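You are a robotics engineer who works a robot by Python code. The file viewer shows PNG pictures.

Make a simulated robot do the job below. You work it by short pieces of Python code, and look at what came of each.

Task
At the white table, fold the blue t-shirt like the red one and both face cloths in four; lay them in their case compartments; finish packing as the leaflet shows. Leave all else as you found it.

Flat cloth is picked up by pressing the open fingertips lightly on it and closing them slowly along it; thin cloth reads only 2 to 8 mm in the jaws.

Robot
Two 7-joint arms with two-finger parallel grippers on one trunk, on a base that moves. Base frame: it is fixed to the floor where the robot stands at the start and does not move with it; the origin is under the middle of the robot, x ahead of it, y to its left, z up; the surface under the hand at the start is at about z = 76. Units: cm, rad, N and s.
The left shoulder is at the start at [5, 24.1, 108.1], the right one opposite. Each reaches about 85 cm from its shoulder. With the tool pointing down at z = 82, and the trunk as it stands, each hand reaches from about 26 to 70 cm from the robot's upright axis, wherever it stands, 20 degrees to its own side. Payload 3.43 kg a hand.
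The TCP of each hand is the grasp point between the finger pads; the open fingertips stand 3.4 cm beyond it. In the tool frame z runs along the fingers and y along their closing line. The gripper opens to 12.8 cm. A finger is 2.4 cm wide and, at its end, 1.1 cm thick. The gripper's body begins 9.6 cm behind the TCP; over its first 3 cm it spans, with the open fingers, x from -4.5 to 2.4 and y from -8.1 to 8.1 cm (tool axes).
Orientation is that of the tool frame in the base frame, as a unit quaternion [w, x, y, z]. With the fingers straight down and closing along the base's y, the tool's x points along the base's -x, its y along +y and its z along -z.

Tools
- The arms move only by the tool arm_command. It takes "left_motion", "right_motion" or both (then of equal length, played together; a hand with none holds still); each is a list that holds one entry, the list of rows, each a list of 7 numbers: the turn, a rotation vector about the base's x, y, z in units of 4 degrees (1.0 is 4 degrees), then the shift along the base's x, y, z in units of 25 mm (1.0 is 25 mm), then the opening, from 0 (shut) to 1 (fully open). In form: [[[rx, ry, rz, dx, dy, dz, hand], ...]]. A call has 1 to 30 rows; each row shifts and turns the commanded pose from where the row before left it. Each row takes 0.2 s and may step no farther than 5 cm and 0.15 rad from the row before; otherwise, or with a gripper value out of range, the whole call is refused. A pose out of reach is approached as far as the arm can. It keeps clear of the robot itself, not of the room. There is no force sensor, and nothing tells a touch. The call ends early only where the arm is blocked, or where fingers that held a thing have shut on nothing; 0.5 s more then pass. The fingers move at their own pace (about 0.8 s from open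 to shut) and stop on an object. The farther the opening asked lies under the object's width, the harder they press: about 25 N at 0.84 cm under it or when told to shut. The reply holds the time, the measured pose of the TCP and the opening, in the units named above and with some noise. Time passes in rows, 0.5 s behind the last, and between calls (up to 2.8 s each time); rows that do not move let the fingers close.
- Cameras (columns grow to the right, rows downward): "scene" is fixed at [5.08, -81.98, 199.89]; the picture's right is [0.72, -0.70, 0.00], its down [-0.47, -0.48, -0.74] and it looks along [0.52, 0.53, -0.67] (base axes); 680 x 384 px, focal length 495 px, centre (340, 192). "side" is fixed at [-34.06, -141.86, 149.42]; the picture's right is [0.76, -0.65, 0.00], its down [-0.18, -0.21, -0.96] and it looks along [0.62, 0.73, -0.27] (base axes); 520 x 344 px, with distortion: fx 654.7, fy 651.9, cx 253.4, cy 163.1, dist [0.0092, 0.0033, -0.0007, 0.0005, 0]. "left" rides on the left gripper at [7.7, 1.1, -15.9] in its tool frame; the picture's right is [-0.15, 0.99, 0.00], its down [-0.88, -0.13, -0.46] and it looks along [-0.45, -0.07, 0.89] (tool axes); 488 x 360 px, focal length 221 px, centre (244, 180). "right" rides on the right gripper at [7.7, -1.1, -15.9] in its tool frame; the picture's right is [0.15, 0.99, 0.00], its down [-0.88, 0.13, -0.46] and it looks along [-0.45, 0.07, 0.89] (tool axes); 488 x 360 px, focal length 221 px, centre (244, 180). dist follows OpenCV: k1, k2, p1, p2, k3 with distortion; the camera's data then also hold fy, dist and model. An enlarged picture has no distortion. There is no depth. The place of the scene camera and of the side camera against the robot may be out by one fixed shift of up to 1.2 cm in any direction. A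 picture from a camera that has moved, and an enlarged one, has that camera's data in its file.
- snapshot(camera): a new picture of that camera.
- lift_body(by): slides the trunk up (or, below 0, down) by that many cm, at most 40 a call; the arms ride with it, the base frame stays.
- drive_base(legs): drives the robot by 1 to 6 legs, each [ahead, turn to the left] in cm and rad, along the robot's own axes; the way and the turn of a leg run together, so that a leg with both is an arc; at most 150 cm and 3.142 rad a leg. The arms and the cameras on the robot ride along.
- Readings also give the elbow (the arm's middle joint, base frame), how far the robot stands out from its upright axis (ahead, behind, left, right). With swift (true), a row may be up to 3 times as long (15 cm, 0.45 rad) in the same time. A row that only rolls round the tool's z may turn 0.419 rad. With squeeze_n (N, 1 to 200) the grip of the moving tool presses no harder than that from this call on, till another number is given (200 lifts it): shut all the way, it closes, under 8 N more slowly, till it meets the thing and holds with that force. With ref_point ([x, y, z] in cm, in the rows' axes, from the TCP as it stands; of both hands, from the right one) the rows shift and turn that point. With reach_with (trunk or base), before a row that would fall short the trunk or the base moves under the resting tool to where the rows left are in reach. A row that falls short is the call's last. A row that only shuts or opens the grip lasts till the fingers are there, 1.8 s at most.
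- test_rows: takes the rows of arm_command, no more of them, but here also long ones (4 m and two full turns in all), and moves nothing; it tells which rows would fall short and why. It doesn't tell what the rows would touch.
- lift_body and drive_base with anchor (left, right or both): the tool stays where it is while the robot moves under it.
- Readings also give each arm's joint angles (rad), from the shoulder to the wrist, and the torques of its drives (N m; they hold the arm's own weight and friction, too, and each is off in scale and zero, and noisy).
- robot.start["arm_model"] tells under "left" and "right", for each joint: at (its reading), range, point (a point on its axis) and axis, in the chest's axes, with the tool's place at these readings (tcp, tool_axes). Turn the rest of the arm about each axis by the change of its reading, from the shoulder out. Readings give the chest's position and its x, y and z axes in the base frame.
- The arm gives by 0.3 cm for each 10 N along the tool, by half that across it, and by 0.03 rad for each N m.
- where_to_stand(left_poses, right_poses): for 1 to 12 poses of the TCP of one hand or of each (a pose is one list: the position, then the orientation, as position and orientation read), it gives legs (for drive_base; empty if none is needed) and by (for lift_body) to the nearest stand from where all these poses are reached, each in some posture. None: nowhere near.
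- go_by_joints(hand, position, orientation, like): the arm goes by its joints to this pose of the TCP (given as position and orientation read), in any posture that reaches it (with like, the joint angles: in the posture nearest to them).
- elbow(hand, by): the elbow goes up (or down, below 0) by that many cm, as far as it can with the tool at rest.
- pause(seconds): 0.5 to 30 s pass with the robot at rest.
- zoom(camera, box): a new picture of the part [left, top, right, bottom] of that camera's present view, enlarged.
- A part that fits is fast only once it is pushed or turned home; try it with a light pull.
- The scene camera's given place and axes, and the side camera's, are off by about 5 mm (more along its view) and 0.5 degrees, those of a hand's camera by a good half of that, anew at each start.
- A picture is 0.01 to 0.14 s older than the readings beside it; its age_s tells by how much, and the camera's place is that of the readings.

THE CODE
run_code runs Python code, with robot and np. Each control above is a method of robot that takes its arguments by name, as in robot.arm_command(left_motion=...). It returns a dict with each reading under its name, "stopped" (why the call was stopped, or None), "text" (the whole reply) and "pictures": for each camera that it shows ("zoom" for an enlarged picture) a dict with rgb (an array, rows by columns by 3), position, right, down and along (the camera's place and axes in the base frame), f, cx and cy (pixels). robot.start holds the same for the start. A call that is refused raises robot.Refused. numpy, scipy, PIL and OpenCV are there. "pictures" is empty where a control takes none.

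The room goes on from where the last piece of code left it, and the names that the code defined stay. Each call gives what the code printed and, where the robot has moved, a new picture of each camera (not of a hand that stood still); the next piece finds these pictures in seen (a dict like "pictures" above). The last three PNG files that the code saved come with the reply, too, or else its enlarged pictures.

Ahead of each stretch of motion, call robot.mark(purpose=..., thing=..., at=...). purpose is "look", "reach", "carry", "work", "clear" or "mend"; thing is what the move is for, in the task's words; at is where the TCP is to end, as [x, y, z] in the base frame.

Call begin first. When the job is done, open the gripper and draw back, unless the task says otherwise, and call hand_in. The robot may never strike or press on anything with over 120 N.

Request:
begin()

```text
The code runs in /workdir/runs/start0.
time_s: 0.0
left_position: [43.86, 4.34, 122.98]
left_orientation: [0.0, 0.0, 1.0, -0.001]
left_finger_gap: 12.8
left_joint angles: [2.62, -0.082, -2.325, 0.757, -0.344, 1.937, -2.501]
left_joint torques: [10.54, 3.79, 1.51, -4.88, -0.07, -0.11, -0.1]
left_elbow: [21.5, 20.1, 134.1]
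right_position: [39.66, -31.8, 99.98]
right_orientation: [0.0, 0.001, 1.0, 0.0]
right_finger_gap: 12.8
right_joint angles: [2.368, 1.087, -2.039, 1.901, -1.161, 1.702, -2.386]
right_joint torques: [9.29, -4.79, 4.08, -2.21, 0.01, 0.11, -0.12]
right_elbow: [16.8, -50.7, 118.9]
trunk travel left (down, up): [-25.2, 14.9]
robot x, y, heading: [0.08, 0.41, 0.002]
stands out: [49.0, 28.0, 30.0, 58.0]
chest position: [-0.0, -0.0, 108.07]
chest axes: [[1.0, 0.0, 0.0], [0.0, 1.0, 0.0], [0.0, 0.0, 1.0]]
at 0 s; pictures: scene, right, left, side
```

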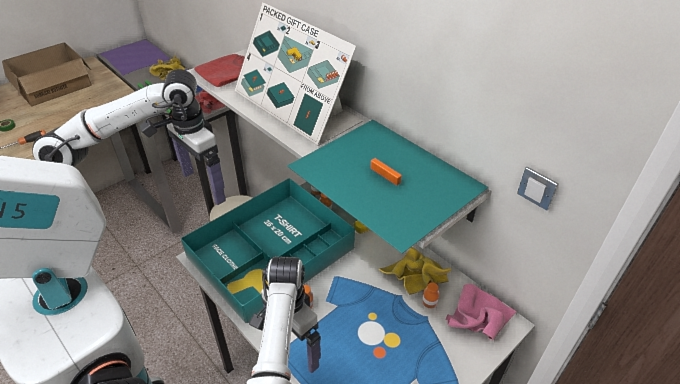

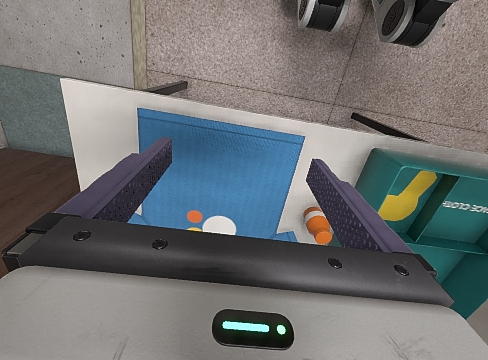

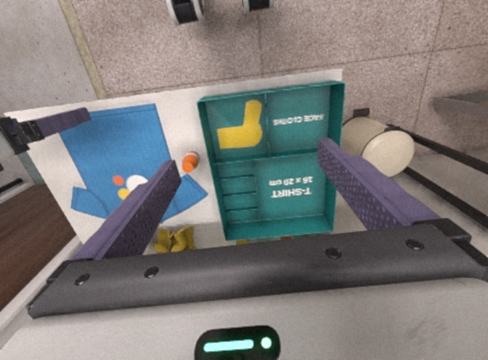

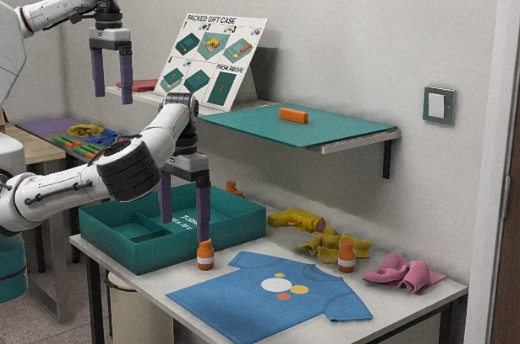

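```python
from PIL import Image
import os
def save(p,name):
    Image.fromarray(p['rgb'].astype(np.uint8)).save(name)
r=robot.zoom(camera='scene',box=[225,0,365,145]); print(r['pictures']['zoom']['rgb'].shape); save(r['pictures']['zoom'],'a.png')
r=robot.zoom(camera='side',box=[150,5,280,115]); save(r['pictures']['zoom'],'b.png')
r=robot.zoom(camera='scene',box=[170,40,270,120]); save(r['pictures']['zoom'],'c.png')
print(robot.start.keys())
print(robot.start['arm_model'])
print({k:v for k,v in r['pictures']['zoom'].items() if k!='rgb'})
```

```text
(384, 680, 3)
dict_keys(['stopped', 'text', 'time_s', 'left_position', 'left_orientation', 'left_finger_gap', 'left_joint angles', 'left_joint torques', 'left_elbow', 'right_position', 'right_orientation', 'right_finger_gap', 'right_joint angles', 'right_joint torques', 'right_elbow', 'trunk travel left (down, up)', 'robot x, y, heading', 'stands out', 'chest position', 'chest axes', 'pictures', 'arm_model'])
{'left': {'at': [2.61974, -0.08133, -2.32548, 0.75695, -0.34331, 1.93662, -2.50036], 'range': [[-1.15192, 2.96706], [-0.40143, 2.56563], [-2.56563, 2.56563], [0.03491, 2.51327], [-2.86234, 2.86234], [-2.00713, 2.00713], [-3.00197, 3.00197]], 'point': [[5.0, 17.67, 0.0], [5.0, 24.11, 0.0], [9.62, 23.36, 8.04], [21.53, 20.14, 26.0], [28.58, 15.73, 31.2], [43.85, 4.36, 38.51], [43.85, 4.35, 33.01]], 'axis': [[0.0, -1.0, 0.0], [-0.8669, 0.0, 0.4985], [-0.4968, 0.0812, -0.864], [0.6593, 0.6828, -0.3149], [-0.7487, 0.5577, -0.3584], [0.5976, 0.8018, -0.0006], [-0.0002, 0.0009, 1.0]], 'slides': [False, False, False, False, False, False, False], 'tcp': [43.86, 4.34, 14.91], 'tool_axes': [[-1.0, -0.0009, -0.0002], [-0.0009, 1.0, -0.0009], [0.0002, -0.0009, -1.0]]}, 'right': {'at': [2.36859, 1.08786, -2.03837, 1.89997, -1.16012, 1.7017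, -2.38604], 'range': [[-1.15192, 2.96706], [-0.40143, 2.56563], [-2.56563, 2.56563], [0.03491, 2.51327], [-2.86234, 2.86234], [-2.00713, 2.00713], [-3.00197, 3.00197]], 'point': [[5.0, -17.68, 0.0], [5.0, -24.12, 0.0], [8.02, -32.35, 3.09], [16.8, -50.74, 10.81], [24.92, -45.64, 12.85], [39.67, -31.79, 15.5], [39.67, -31.8, 10.0]], 'axis': [[0.0, -1.0, 0.0], [0.7158, 0.0, -0.6983], [0.3243, -0.8857, 0.3324], [-0.3602, 0.2093, 0.9091], [0.723, 0.6785, 0.1302], [-0.6843, 0.7292, 0.0001], [-0.0003, -0.0002, -1.0]], 'slides': [False, False, False, False, False, False, False], 'tcp': [39.66, -31.8, -8.1], 'tool_axes': [[-1.0, 0.002, 0.0003], [0.002, 1.0, -0.0002], [-0.0003, -0.0002, -1.0]]}}
{'position': array([  5.08, -81.98, 199.89]), 'right': array([ 0.7165, -0.6975,  0.    ]), 'down': array([-0.4701, -0.4829, -0.7388]), 'along': array([ 0.5153,  0.5294, -0.6739]), 'f': 2376.9, 'cx': 916.0, 'cy': 729.6, 'age_s': 0.134}
at 0 s; pictures: a.png, b.png, c.png
```

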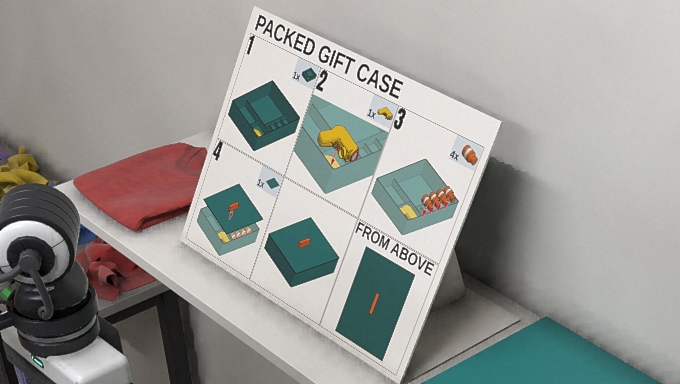

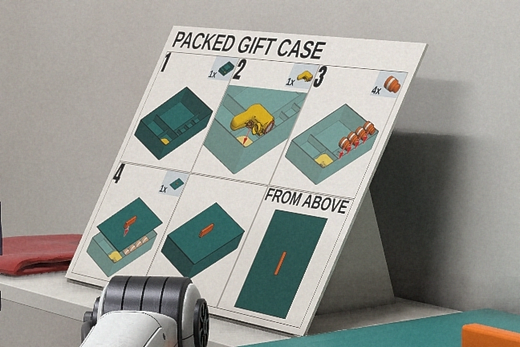

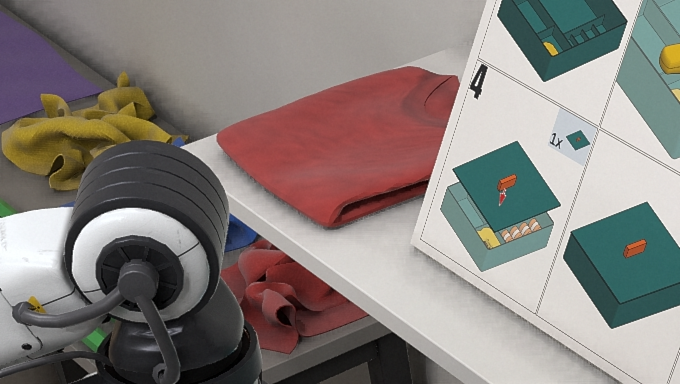

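```python
def z(cam,box,name,scale=1):
    r=robot.zoom(camera=cam,box=box); p=r['pictures']['zoom']
    im=Image.fromarray(p['rgb'].astype(np.uint8))
    if scale!=1: im=im.resize((int(im.width*scale),int(im.height*scale)),Image.LANCZOS)
    im.save(name); return p
z('side',[195,20,265,70],'a.png',2)
z('scene',[270,25,350,95],'b.png',2)
z('side',[160,15,230,100],'c.png',2)
```

```text
at 0 s; pictures: a.png, b.png, c.png
```

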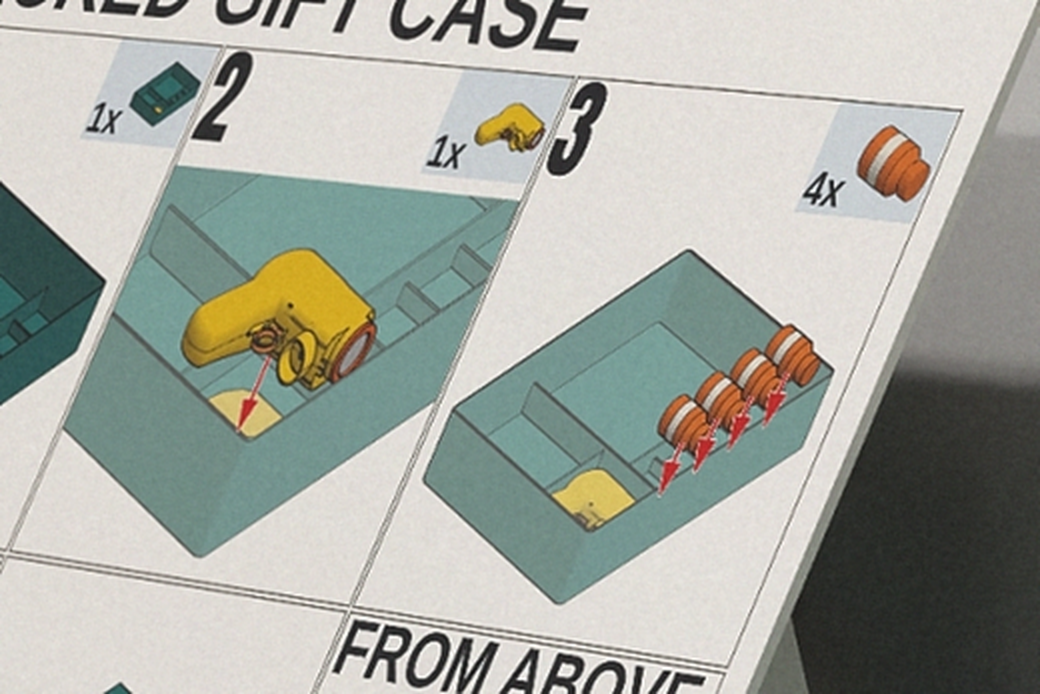

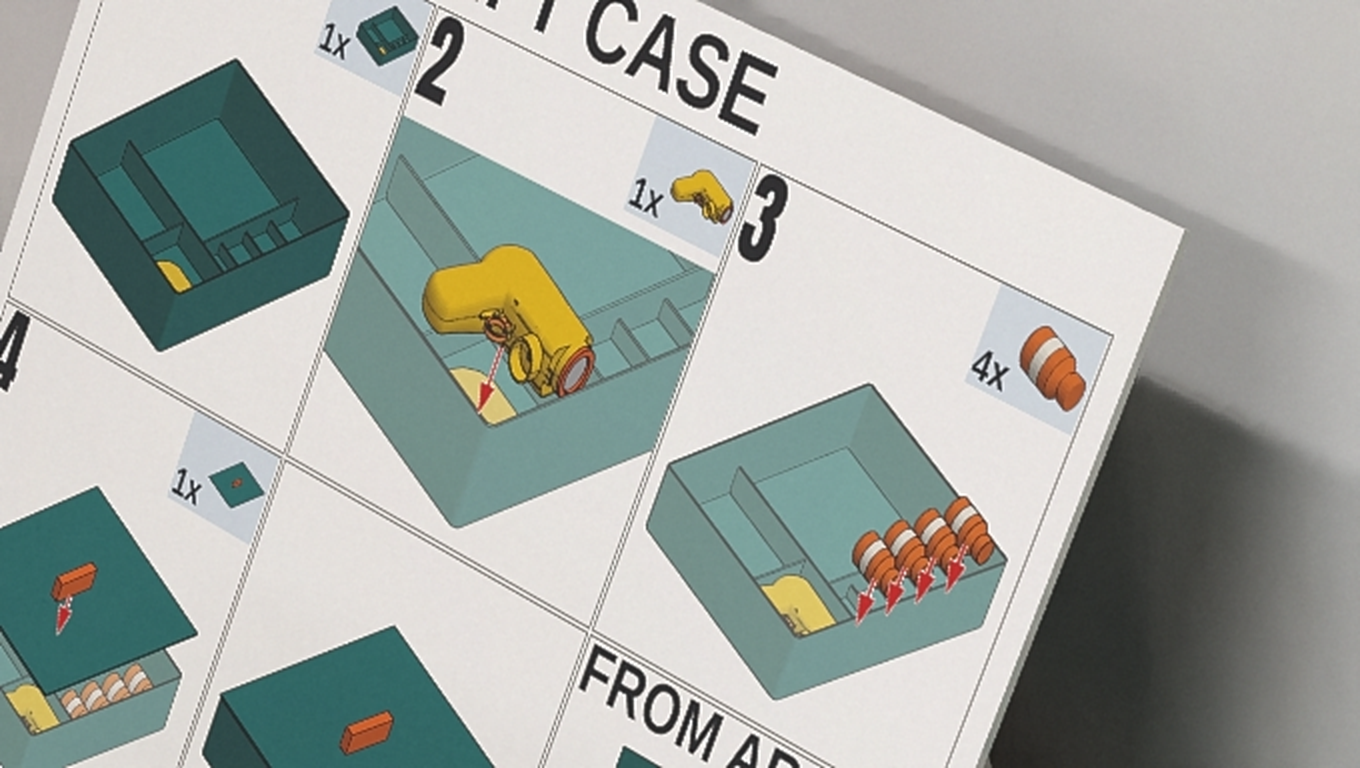

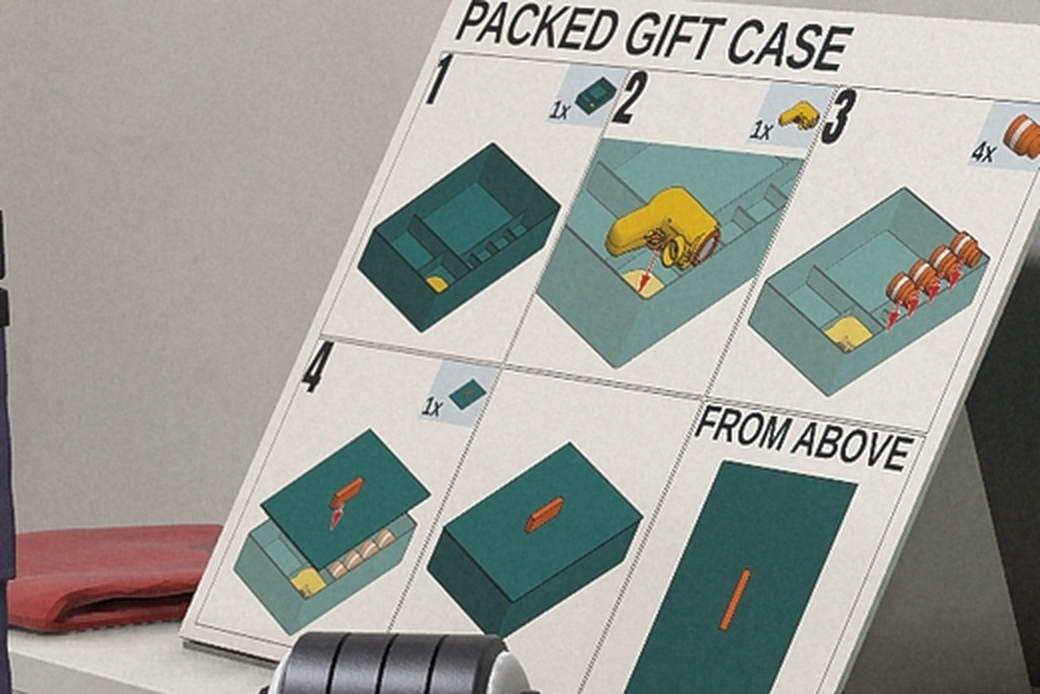

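```python
z('side',[200,165,480,310],'a.png',2)
z('scene',[170,165,400,340],'b.png',2)
z('scene',[280,220,550,384],'c.png',2)
```

```text
at 0 s; pictures: a.png, b.png, c.png
```

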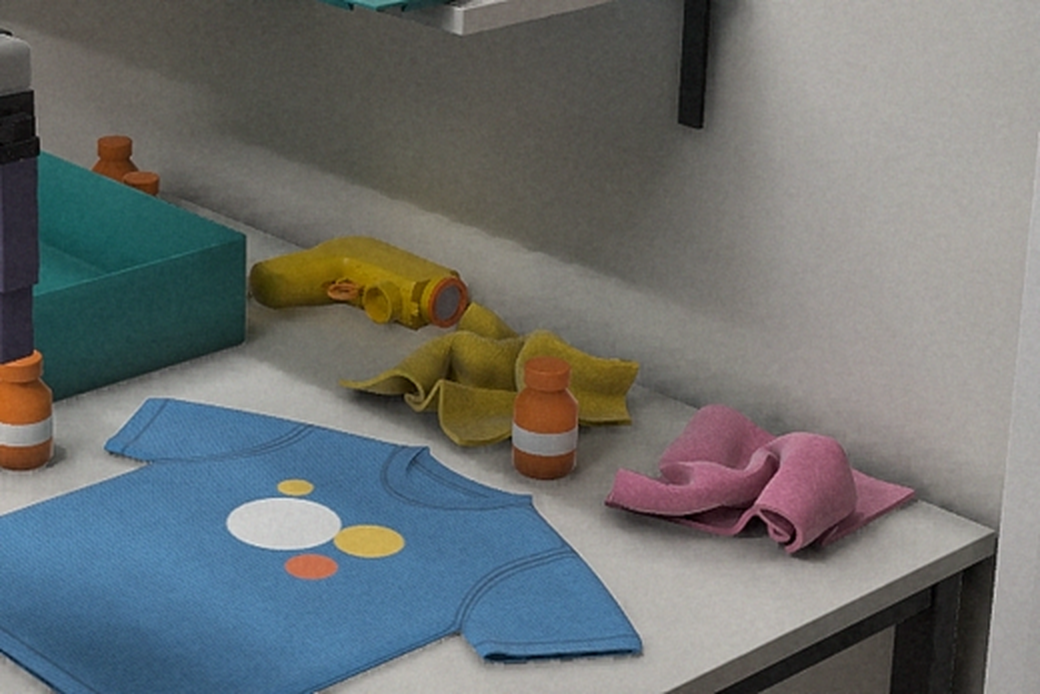

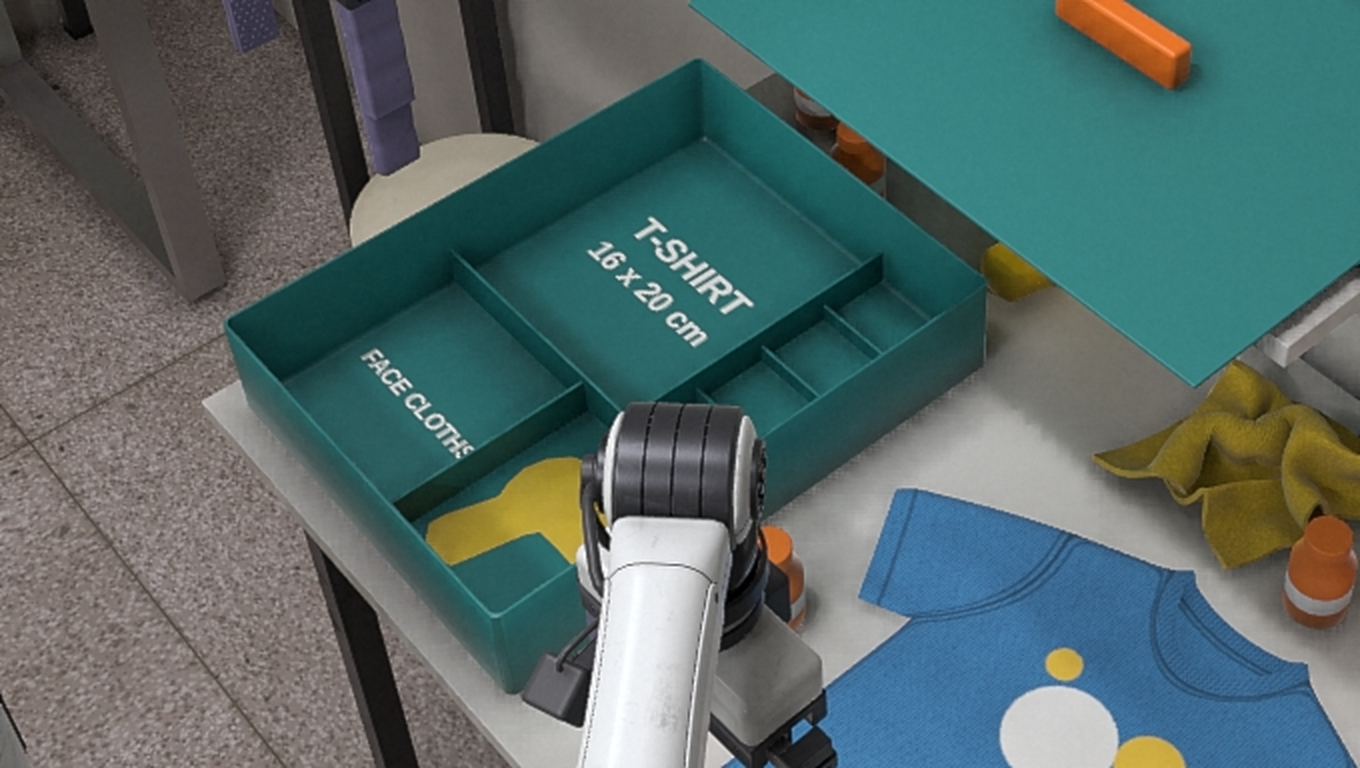

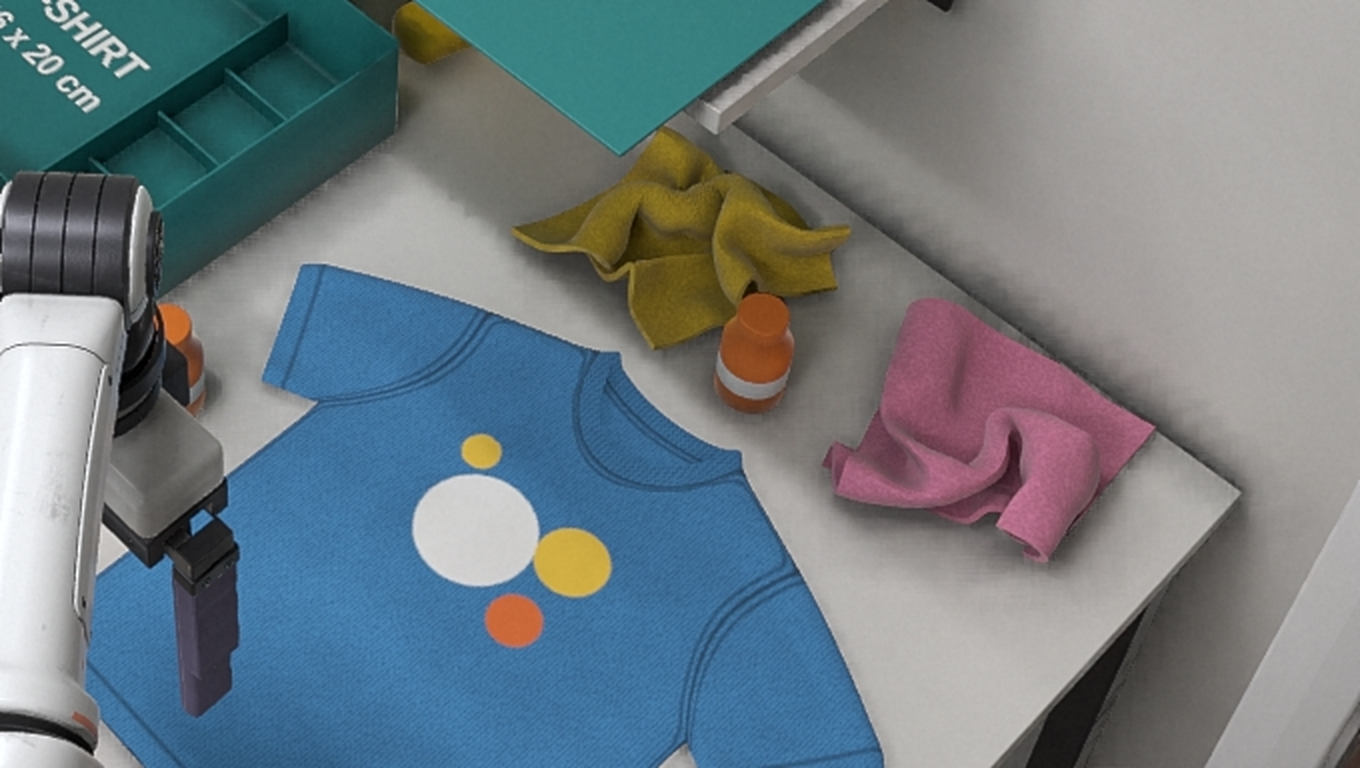

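```python
z('scene',[190,48,255,92],'a.png',2)
z('side',[105,65,175,105],'b.png',2)
z('left',[0,60,350,280],'c.png',2)
```

```text
at 0 s; pictures: a.png, b.png, c.png
```

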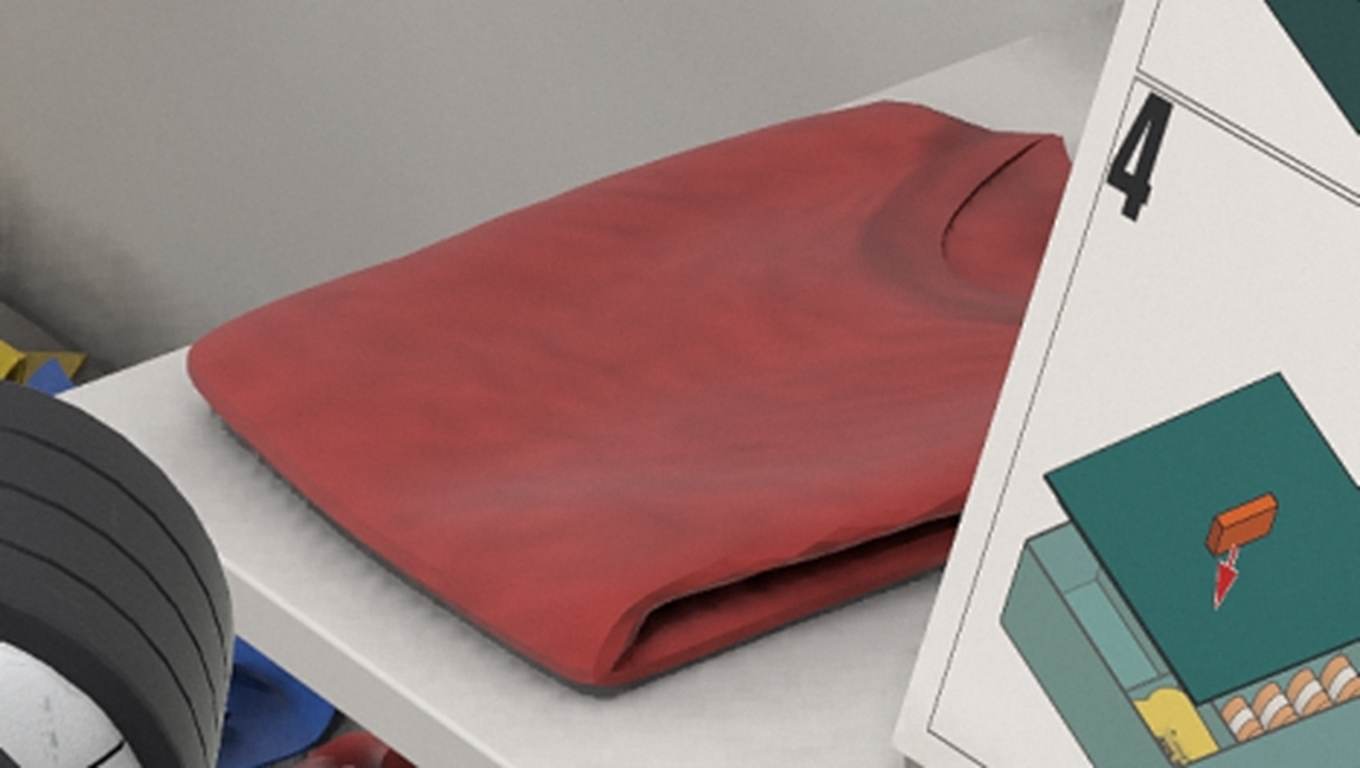

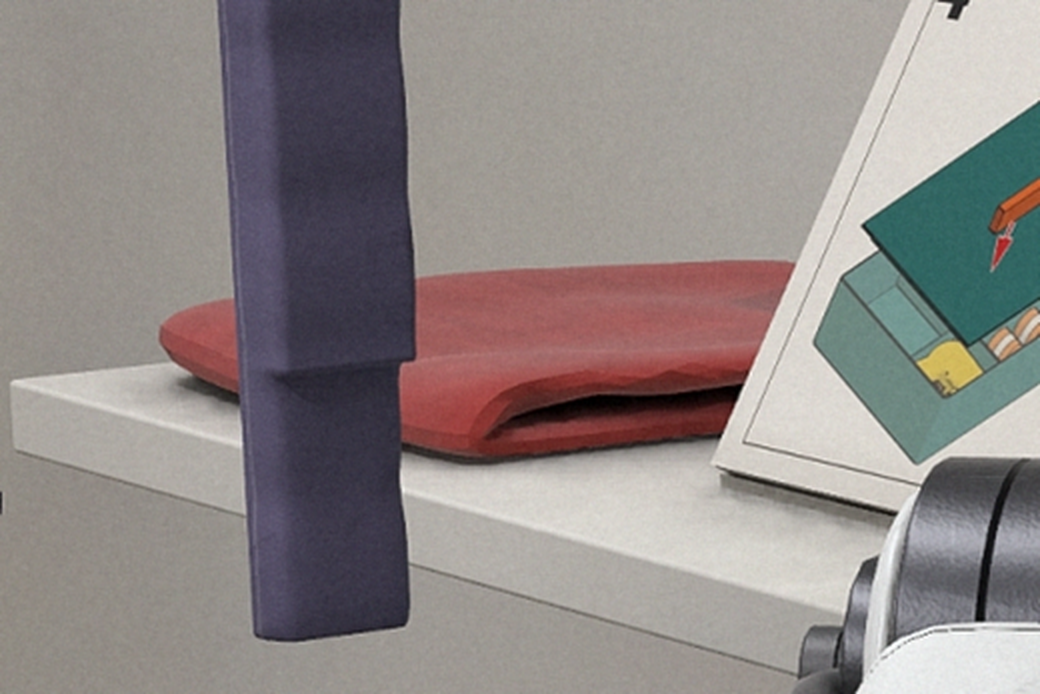

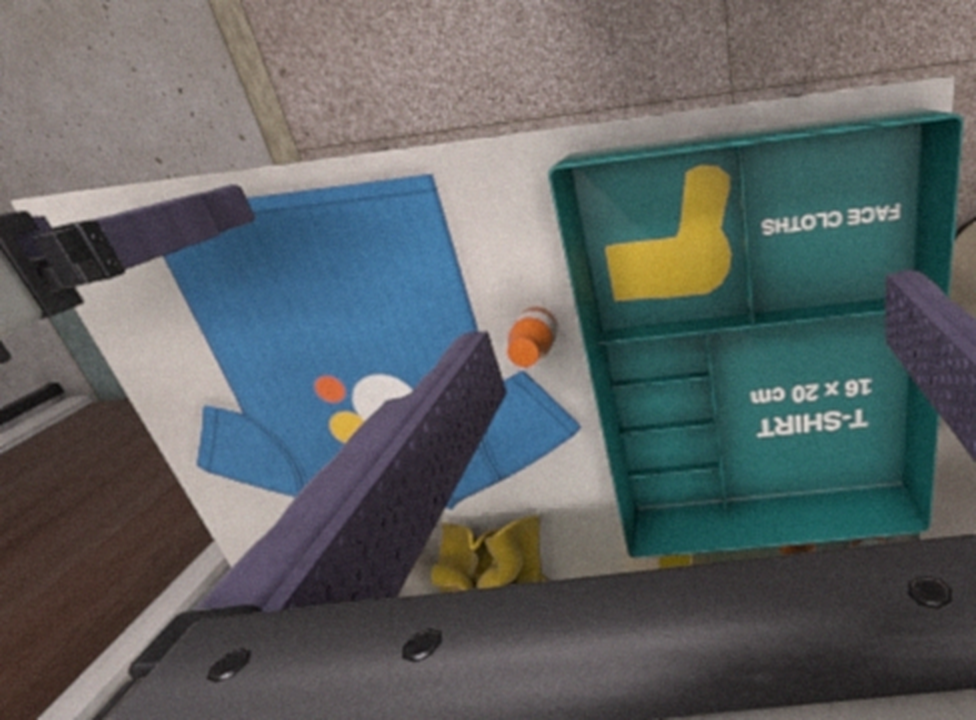

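```python
import cv2
from scipy.spatial.transform import Rotation as Rot
def ray(p,u,v):
    if 'dist' in p and p['dist'] is not None and np.any(np.array(p['dist'])!=0):
        K=np.array([[p['f'],0,p['cx']],[0,p.get('fy',p['f']),p['cy']],[0,0,1]])
        x,y=cv2.undistortPoints(np.array([[[u,v]]],float),K,np.array(p['dist'],float))[0,0]
    else:
        x=(u-p['cx'])/p['f']; y=(v-p['cy'])/p.get('fy',p['f'])
    d=np.array(p['along'])+x*np.array(p['right'])+y*np.array(p['down'])
    return np.array(p['position'],float),d/np.linalg.norm(d)
def onz(p,u,v,zz):
    o,d=ray(p,u,v); return o+d*(zz-o[2])/d[2]
def proj(p,P):
    P=np.asarray(P,float); q=P-np.array(p['position'])
    x=q@np.array(p['right']);y=q@np.array(p['down']);w=q@np.array(p['along'])
    x=x/w;y=y/w
    if 'dist' in p and p['dist'] is not None:
        k1,k2,p1,p2,k3=p['dist']; r2=x*x+y*y; f=1+k1*r2+k2*r2**2+k3*r2**3
        x,y=x*f+2*p1*x*y+p2*(r2+2*x*x), y*f+p1*(r2+2*y*y)+2*p2*x*y
    return np.stack([p['cx']+p['f']*x,p['cy']+p.get('fy',p['f'])*y],-1)
def tri(*obs):
    A=np.zeros((3,3));b=np.zeros(3);R=[]
    for p,u,v in obs:
        o,d=ray(p,u,v);M=np.eye(3)-np.outer(d,d);A+=M;b+=M@o;R.append((o,M))
    X=np.linalg.solve(A,b)
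    return X.round(2),[round(float(np.linalg.norm(M@(X-o))),2) for o,M in R]
def ortho(p,xr,yr,zz,s=10,grid=5):
    # up = +x, left = +y
    xs=np.arange(xr[1],xr[0],-1/s); ys=np.arange(yr[1],yr[0],-1/s)
    X,Y=np.meshgrid(xs,ys,indexing='ij'); P=np.stack([X,Y,np.full_like(X,zz)],-1)
    uv=proj(p,P).astype(np.float32)
    im=cv2.remap(np.ascontiguousarray(p['rgb'].astype(np.uint8)),uv[...,0]-0.5,uv[...,1]-0.5,cv2.INTER_CUBIC)
    if grid:
        ov=im.copy()
        for x in np.arange(np.ceil(xr[0]/grid)*grid,xr[1],grid):
            r=int(round((xr[1]-x)*s)); cv2.line(ov,(0,r),(im.shape[1],r),(0,0,0),1)
        for y in np.arange(np.ceil(yr[0]/grid)*grid,yr[1],grid):
            c=int(round((yr[1]-y)*s)); cv2.line(ov,(c,0),(c,im.shape[0]),(0,0,0),1)
        im=cv2.addWeighted(im,0.7,ov,0.3,0)
        for x in np.arange(np.ceil(xr[0]/grid)*grid,xr[1],grid):
            r=int(round((xr[1]-x)*s)); cv2.putText(im,'%g'%x,(2,r-2),0,0.45,(255,0,0),1)
        for y in np.arange(np.ceil(yr[0]/grid)*grid,yr[1],grid):
            c=int(round((yr[1]-y)*s)); cv2.putText(im,'%g'%y,(c+2,12),0,0.45,(255,0,0),1)
    return im
def sv(im,name): Image.fromarray(im).save(name)
S0=robot.start['pictures']
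for k,p in S0.items(): print(k,{a:b for a,b in p.items() if a!='rgb'})
sv(ortho(S0['scene'],(20,100),(-80,40),76),'a.png')
sv(ortho(S0['side'],(20,100),(-80,40),76),'b.png')
sv(ortho(S0['left'],(20,100),(-80,40),76),'c.png')
```

```text
scene {'position': array([  5.08, -81.98, 199.89]), 'right': array([ 0.7165, -0.6975,  0.    ]), 'down': array([-0.4701, -0.4829, -0.7388]), 'along': array([ 0.5153,  0.5294, -0.6739]), 'f': 495.2, 'cx': 340.0, 'cy': 192.0, 'age_s': 0.134}
right {'position': array([ 31.94, -32.95, 115.86]), 'right': array([-0.1456,  0.9893,  0.0011]), 'down': array([0.8805, 0.1291, 0.4561]), 'along': array([ 0.4511,  0.0674, -0.8899]), 'f': 221.4, 'cx': 244.0, 'cy': 180.0, 'age_s': 0.119}
left {'position': array([ 36.13,   5.5 , 138.87]), 'right': array([1.444e-01, 9.896e-01, 8.000e-04]), 'down': array([ 0.8805, -0.1289,  0.4563]), 'along': array([ 0.4516, -0.0653, -0.8899]), 'f': 221.4, 'cx': 244.0, 'cy': 180.0, 'age_s': 0.137}
side {'position': array([ -34.06, -141.86,  149.42]), 'right': array([ 0.7609, -0.6488,  0.    ]), 'down': array([-0.1752, -0.2054, -0.9629]), 'along': array([ 0.6247,  0.7327, -0.27  ]), 'f': 654.7, 'cx': 253.4, 'cy': 163.1, 'fy': 651.9, 'dist': array([ 0.0092,  0.0033, -0.0007,  0.0005,  0.    ]), 'model': 'radial', 'age_s': 0.109}
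at 0 s; pictures: a.png, b.png, c.png
```

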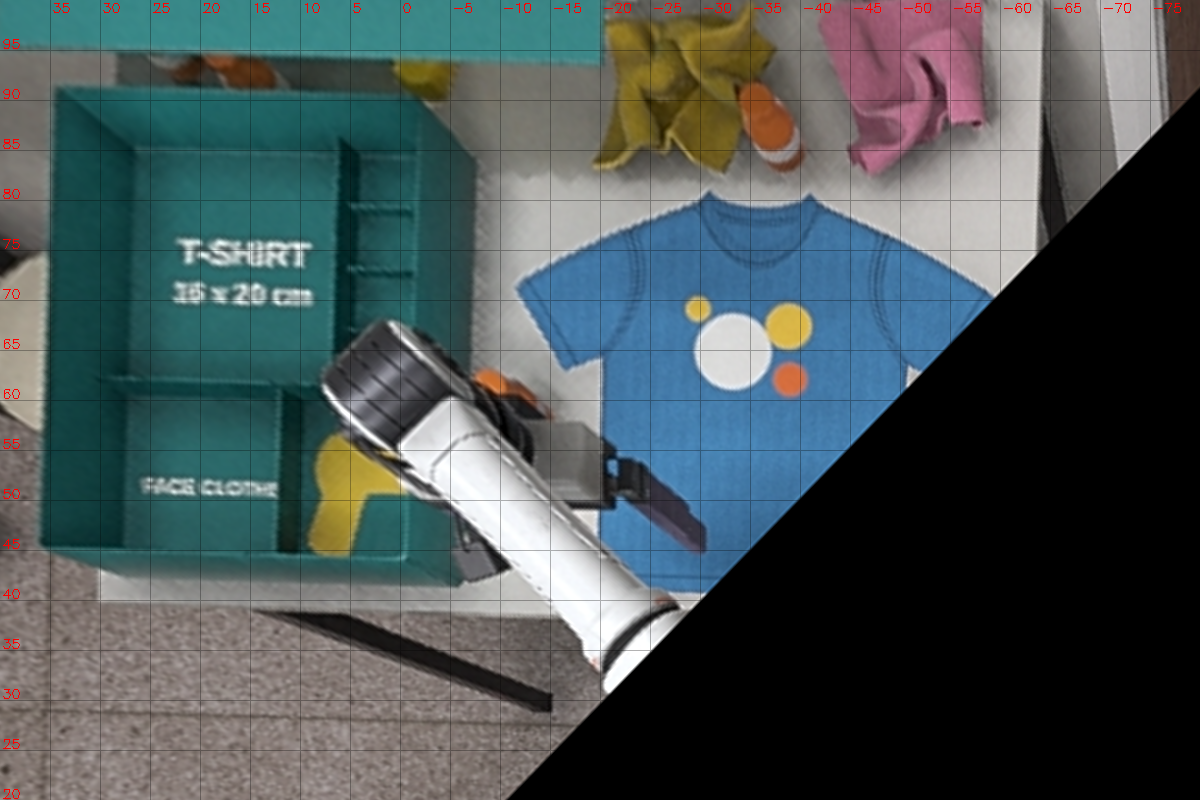

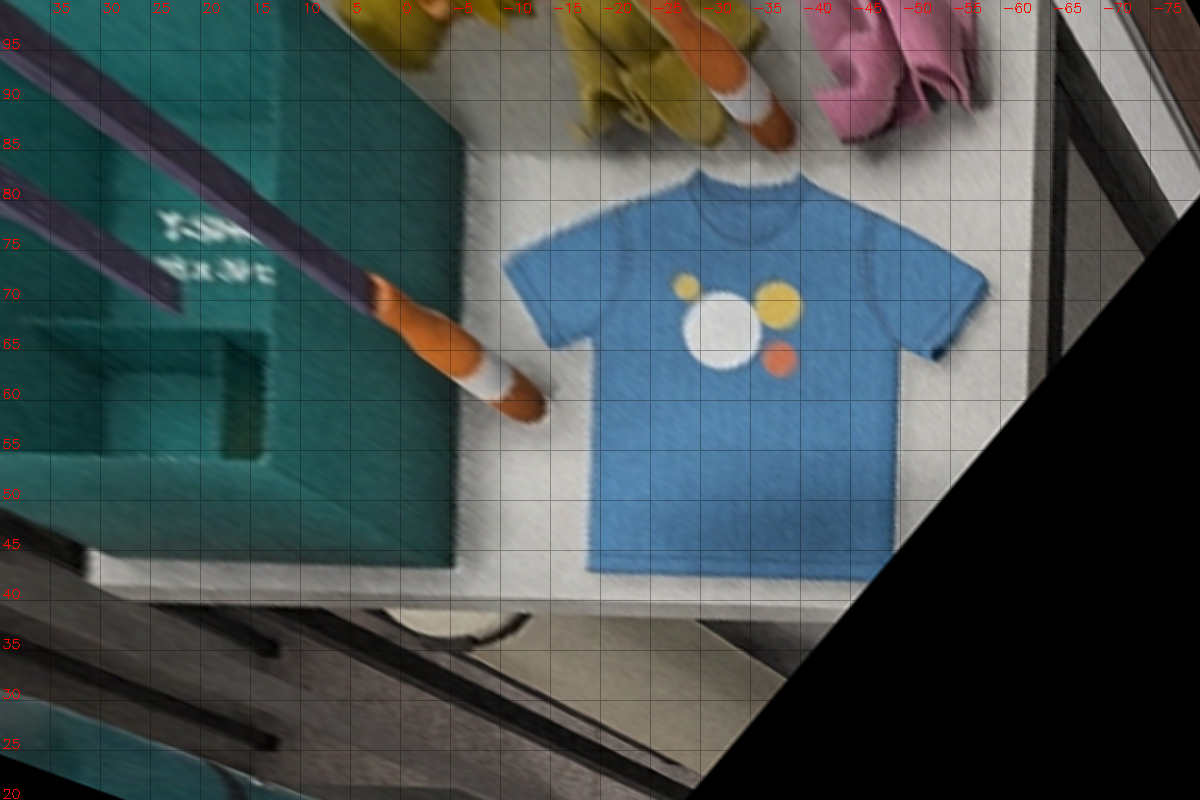

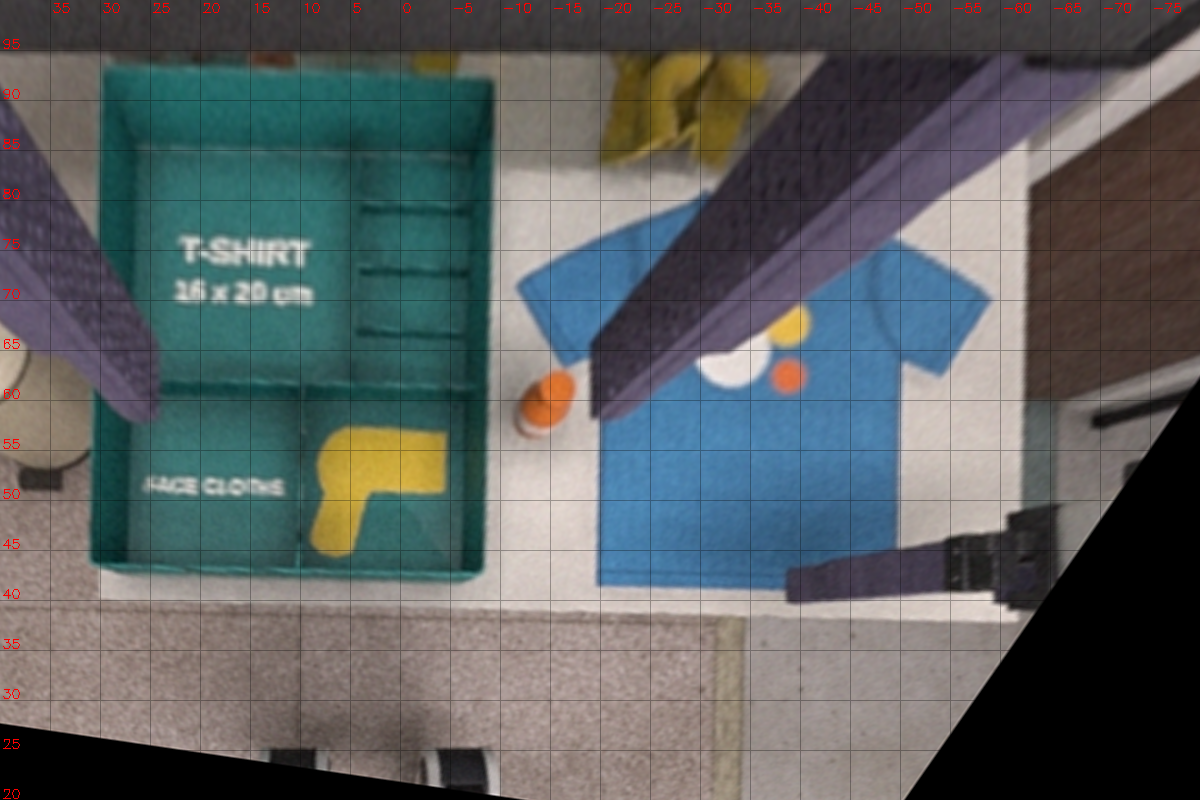

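```python
def zp(cam,box): return robot.zoom(camera=cam,box=[float(b) for b in box])['pictures']['zoom']
pa=z('scene',[270,100,510,265],'a.png',2)
pb=z('side',[170,85,420,200],'b.png',2)
pc=z('side',[60,160,290,300],'c.png',2)
print({a:b for a,b in pb.items() if a!='rgb'},pb['rgb'].shape)
```

```text
{'position': array([ -34.06, -141.86,  149.42]), 'right': array([ 0.7609, -0.6488,  0.    ]), 'down': array([-0.1752, -0.2054, -0.9629]), 'along': array([ 0.6247,  0.7327, -0.27  ]), 'f': 1362.6, 'cx': 173.4, 'cy': 216.2, 'age_s': 0.109} (347, 520, 3)
at 0 s; pictures: a.png, b.png, c.png
```

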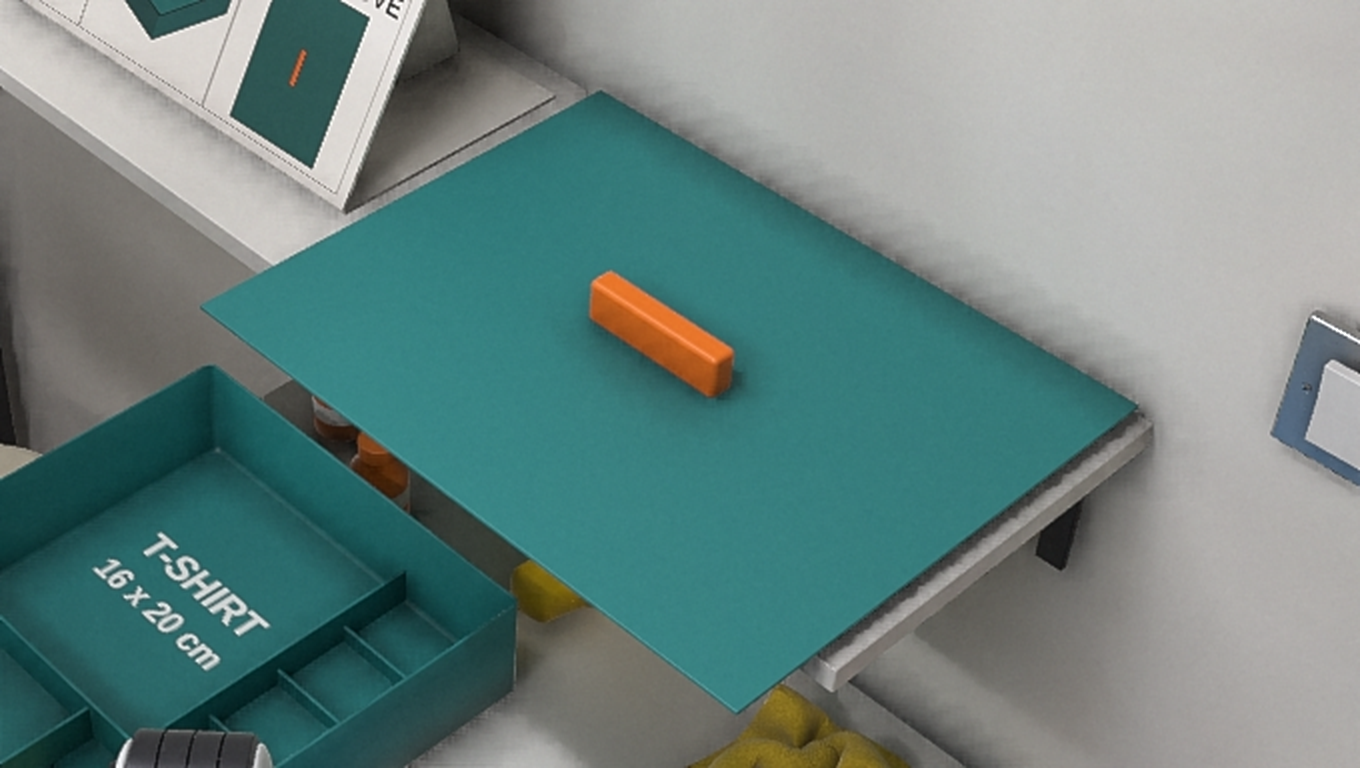

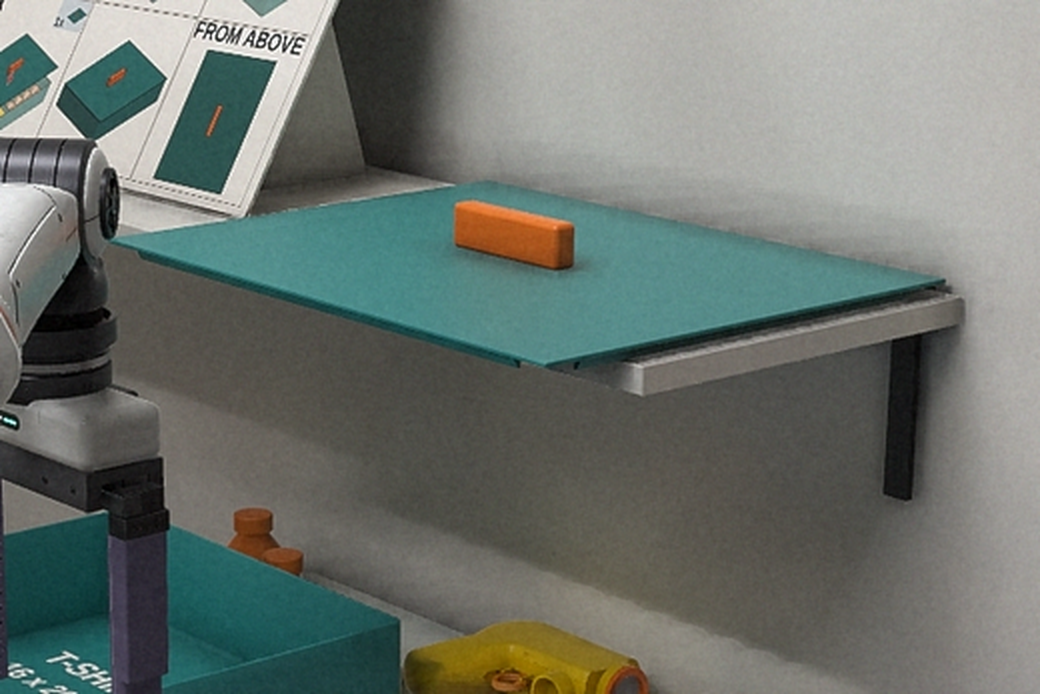

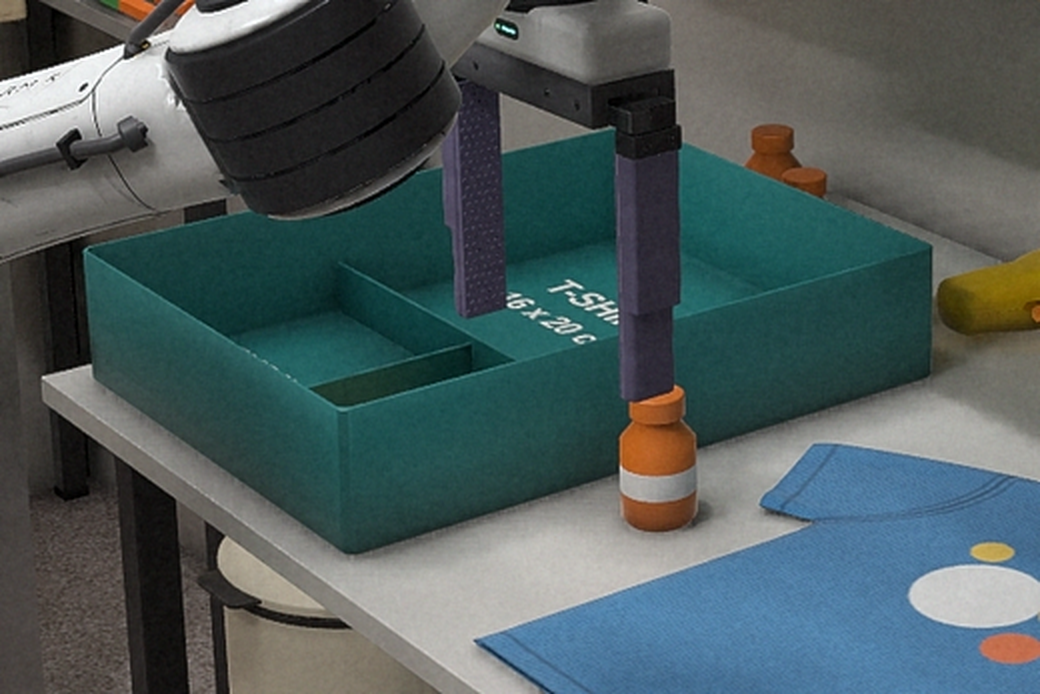

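```python
def T(a,b,pa=pa,pb=pb): return tri((pa,a[0]/2,a[1]/2),(pb,b[0]/2,b[1]/2))
print('lid near right',T((738,712),(545,365)))
print('lid far right',T((1137,406),(945,280)))
print('lid far left',T((601,91),(487,181)))
print('lid near left',T((202,307),(109,240)))
print('shelf near right top',T((833,672),(642,366)))
print('shelf near right bot',T((832,691),(642,394)))
print('shelf far right top',T((1153,422),(963,299)))
print('handle top right',T((724,352),(566,223)))
print('handle top left',T((602,277),(463,203)))
print('case far right top',T((515,600),(399,617)))
print('case far left top',T((212,366),(108,512)))
print('case far right top',T((515,600),(931,246),pb=pc),T((515,686),(930,374),pb=pc))
print('bottle far',T((373,442),(284,553)))
ps=z('scene',[170,165,400,340],'b.png',2)
print('case near right',T((497,614),(345,409),pa=ps,pb=pc),T((512,692),(350,553),pa=ps,pb=pc))
print('case near left',T((226,322),(85,250),pa=ps,pb=pc))
print('table near left',T((203,404),(41,376),pa=ps,pb=pc))
print('divider',T((453,251),(340,262),pa=ps,pb=pc),T((582,383),(471,345),pa=ps,pb=pc))
print('bottle',T((772,541),(657,396),pa=ps,pb=pc))
print('sleeve',T((897,489),(815,444),pa=ps,pb=pc),T((860,597),(760,503),pa=ps,pb=pc))
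sv(ortho(S0['right'],(20,100),(-80,40),76),'c.png')
for nm,p in (('scene',S0['scene']),('side',S0['side'])):
    print(nm,proj(p,[[39.66-1.2,-31.8-7.5,96.58],[39.66+1.2,-31.8-7.5,96.58],[43.86-1.2,4.34-7.5,119.58],[43.86+1.2,4.34-7.5,119.58]]))
print(proj(pc,[[39.66-1.2,-31.8-7.5,96.58],[39.66+1.2,-31.8-7.5,96.58],[39.66-1.2,-31.8+6.4,96.58],[39.66+1.2,-31.8+6.4,96.58]])*2)
```

```text
lid near right (array([ 67.86, -38.57, 112.61]), [0.31, 0.31])
lid far right (array([101.51, -39.63, 112.67]), [0.38, 0.38])
lid far left (array([102.58,   2.97, 112.88]), [0.35, 0.35])
lid near left (array([ 69.03,   4.06, 112.79]), [0.41, 0.41])
shelf near right top (array([ 74.08, -39.84, 111.74]), [0.42, 0.42])
shelf near right bot (array([ 74.26, -39.8 , 110.09]), [0.37, 0.37])
shelf far right top (array([102.31, -40.47, 111.48]), [0.39, 0.39])
handle top right (array([ 85.34, -22.41, 115.78]), [0.41, 0.41])
handle top left (array([ 85.4 , -12.93, 115.69]), [0.35, 0.35])
case far right top (array([83.69, -8.53, 86.23]), [0.51, 0.51])
case far left top (array([84.19, 25.22, 85.8 ]), [0.29, 0.29])
case far right top (array([83.88, -8.33, 85.93]), [0.5, 0.5]) (array([83.85, -8.47, 77.25]), [0.41, 0.41])
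bottle far (array([88.6 , 10.52, 85.07]), [0.79, 0.79])
case near right (array([41.81, -7.07, 85.86]), [0.51, 0.51]) (array([41.71, -6.95, 77.17]), [0.53, 0.53])
case near left (array([42.6 , 26.16, 85.96]), [0.51, 0.51])
table near left (array([39.94, 28.36, 77.39]), [0.53, 0.53])
divider (array([60.27, 25.02, 81.28]), [0.47, 0.47]) (array([59.7 ,  8.32, 80.43]), [0.58, 0.58])
bottle (array([ 58.34, -13.81,  84.29]), [0.35, 0.35])
sleeve (array([ 70.86, -12.56,  77.38]), [0.44, 0.44]) (array([ 62.67, -17.54,  77.65]), [0.45, 0.45])
scene [[313.51237653 373.13919575]
 [321.5040714  366.06551423]
 [219.43398099 207.49253539]
 [228.02696589 202.53019259]]
side [[198.19990757 245.87397267]
 [207.58374802 242.95122143]
 [122.05261521 108.47212037]
 [130.80954396 107.26717777]]
[[624.66776939 418.48476407]
 [667.11836026 405.20380853]
 [457.90862681 333.70079583]
 [499.11385422 322.21202591]]
at 0 s; pictures: b.png, c.png
```

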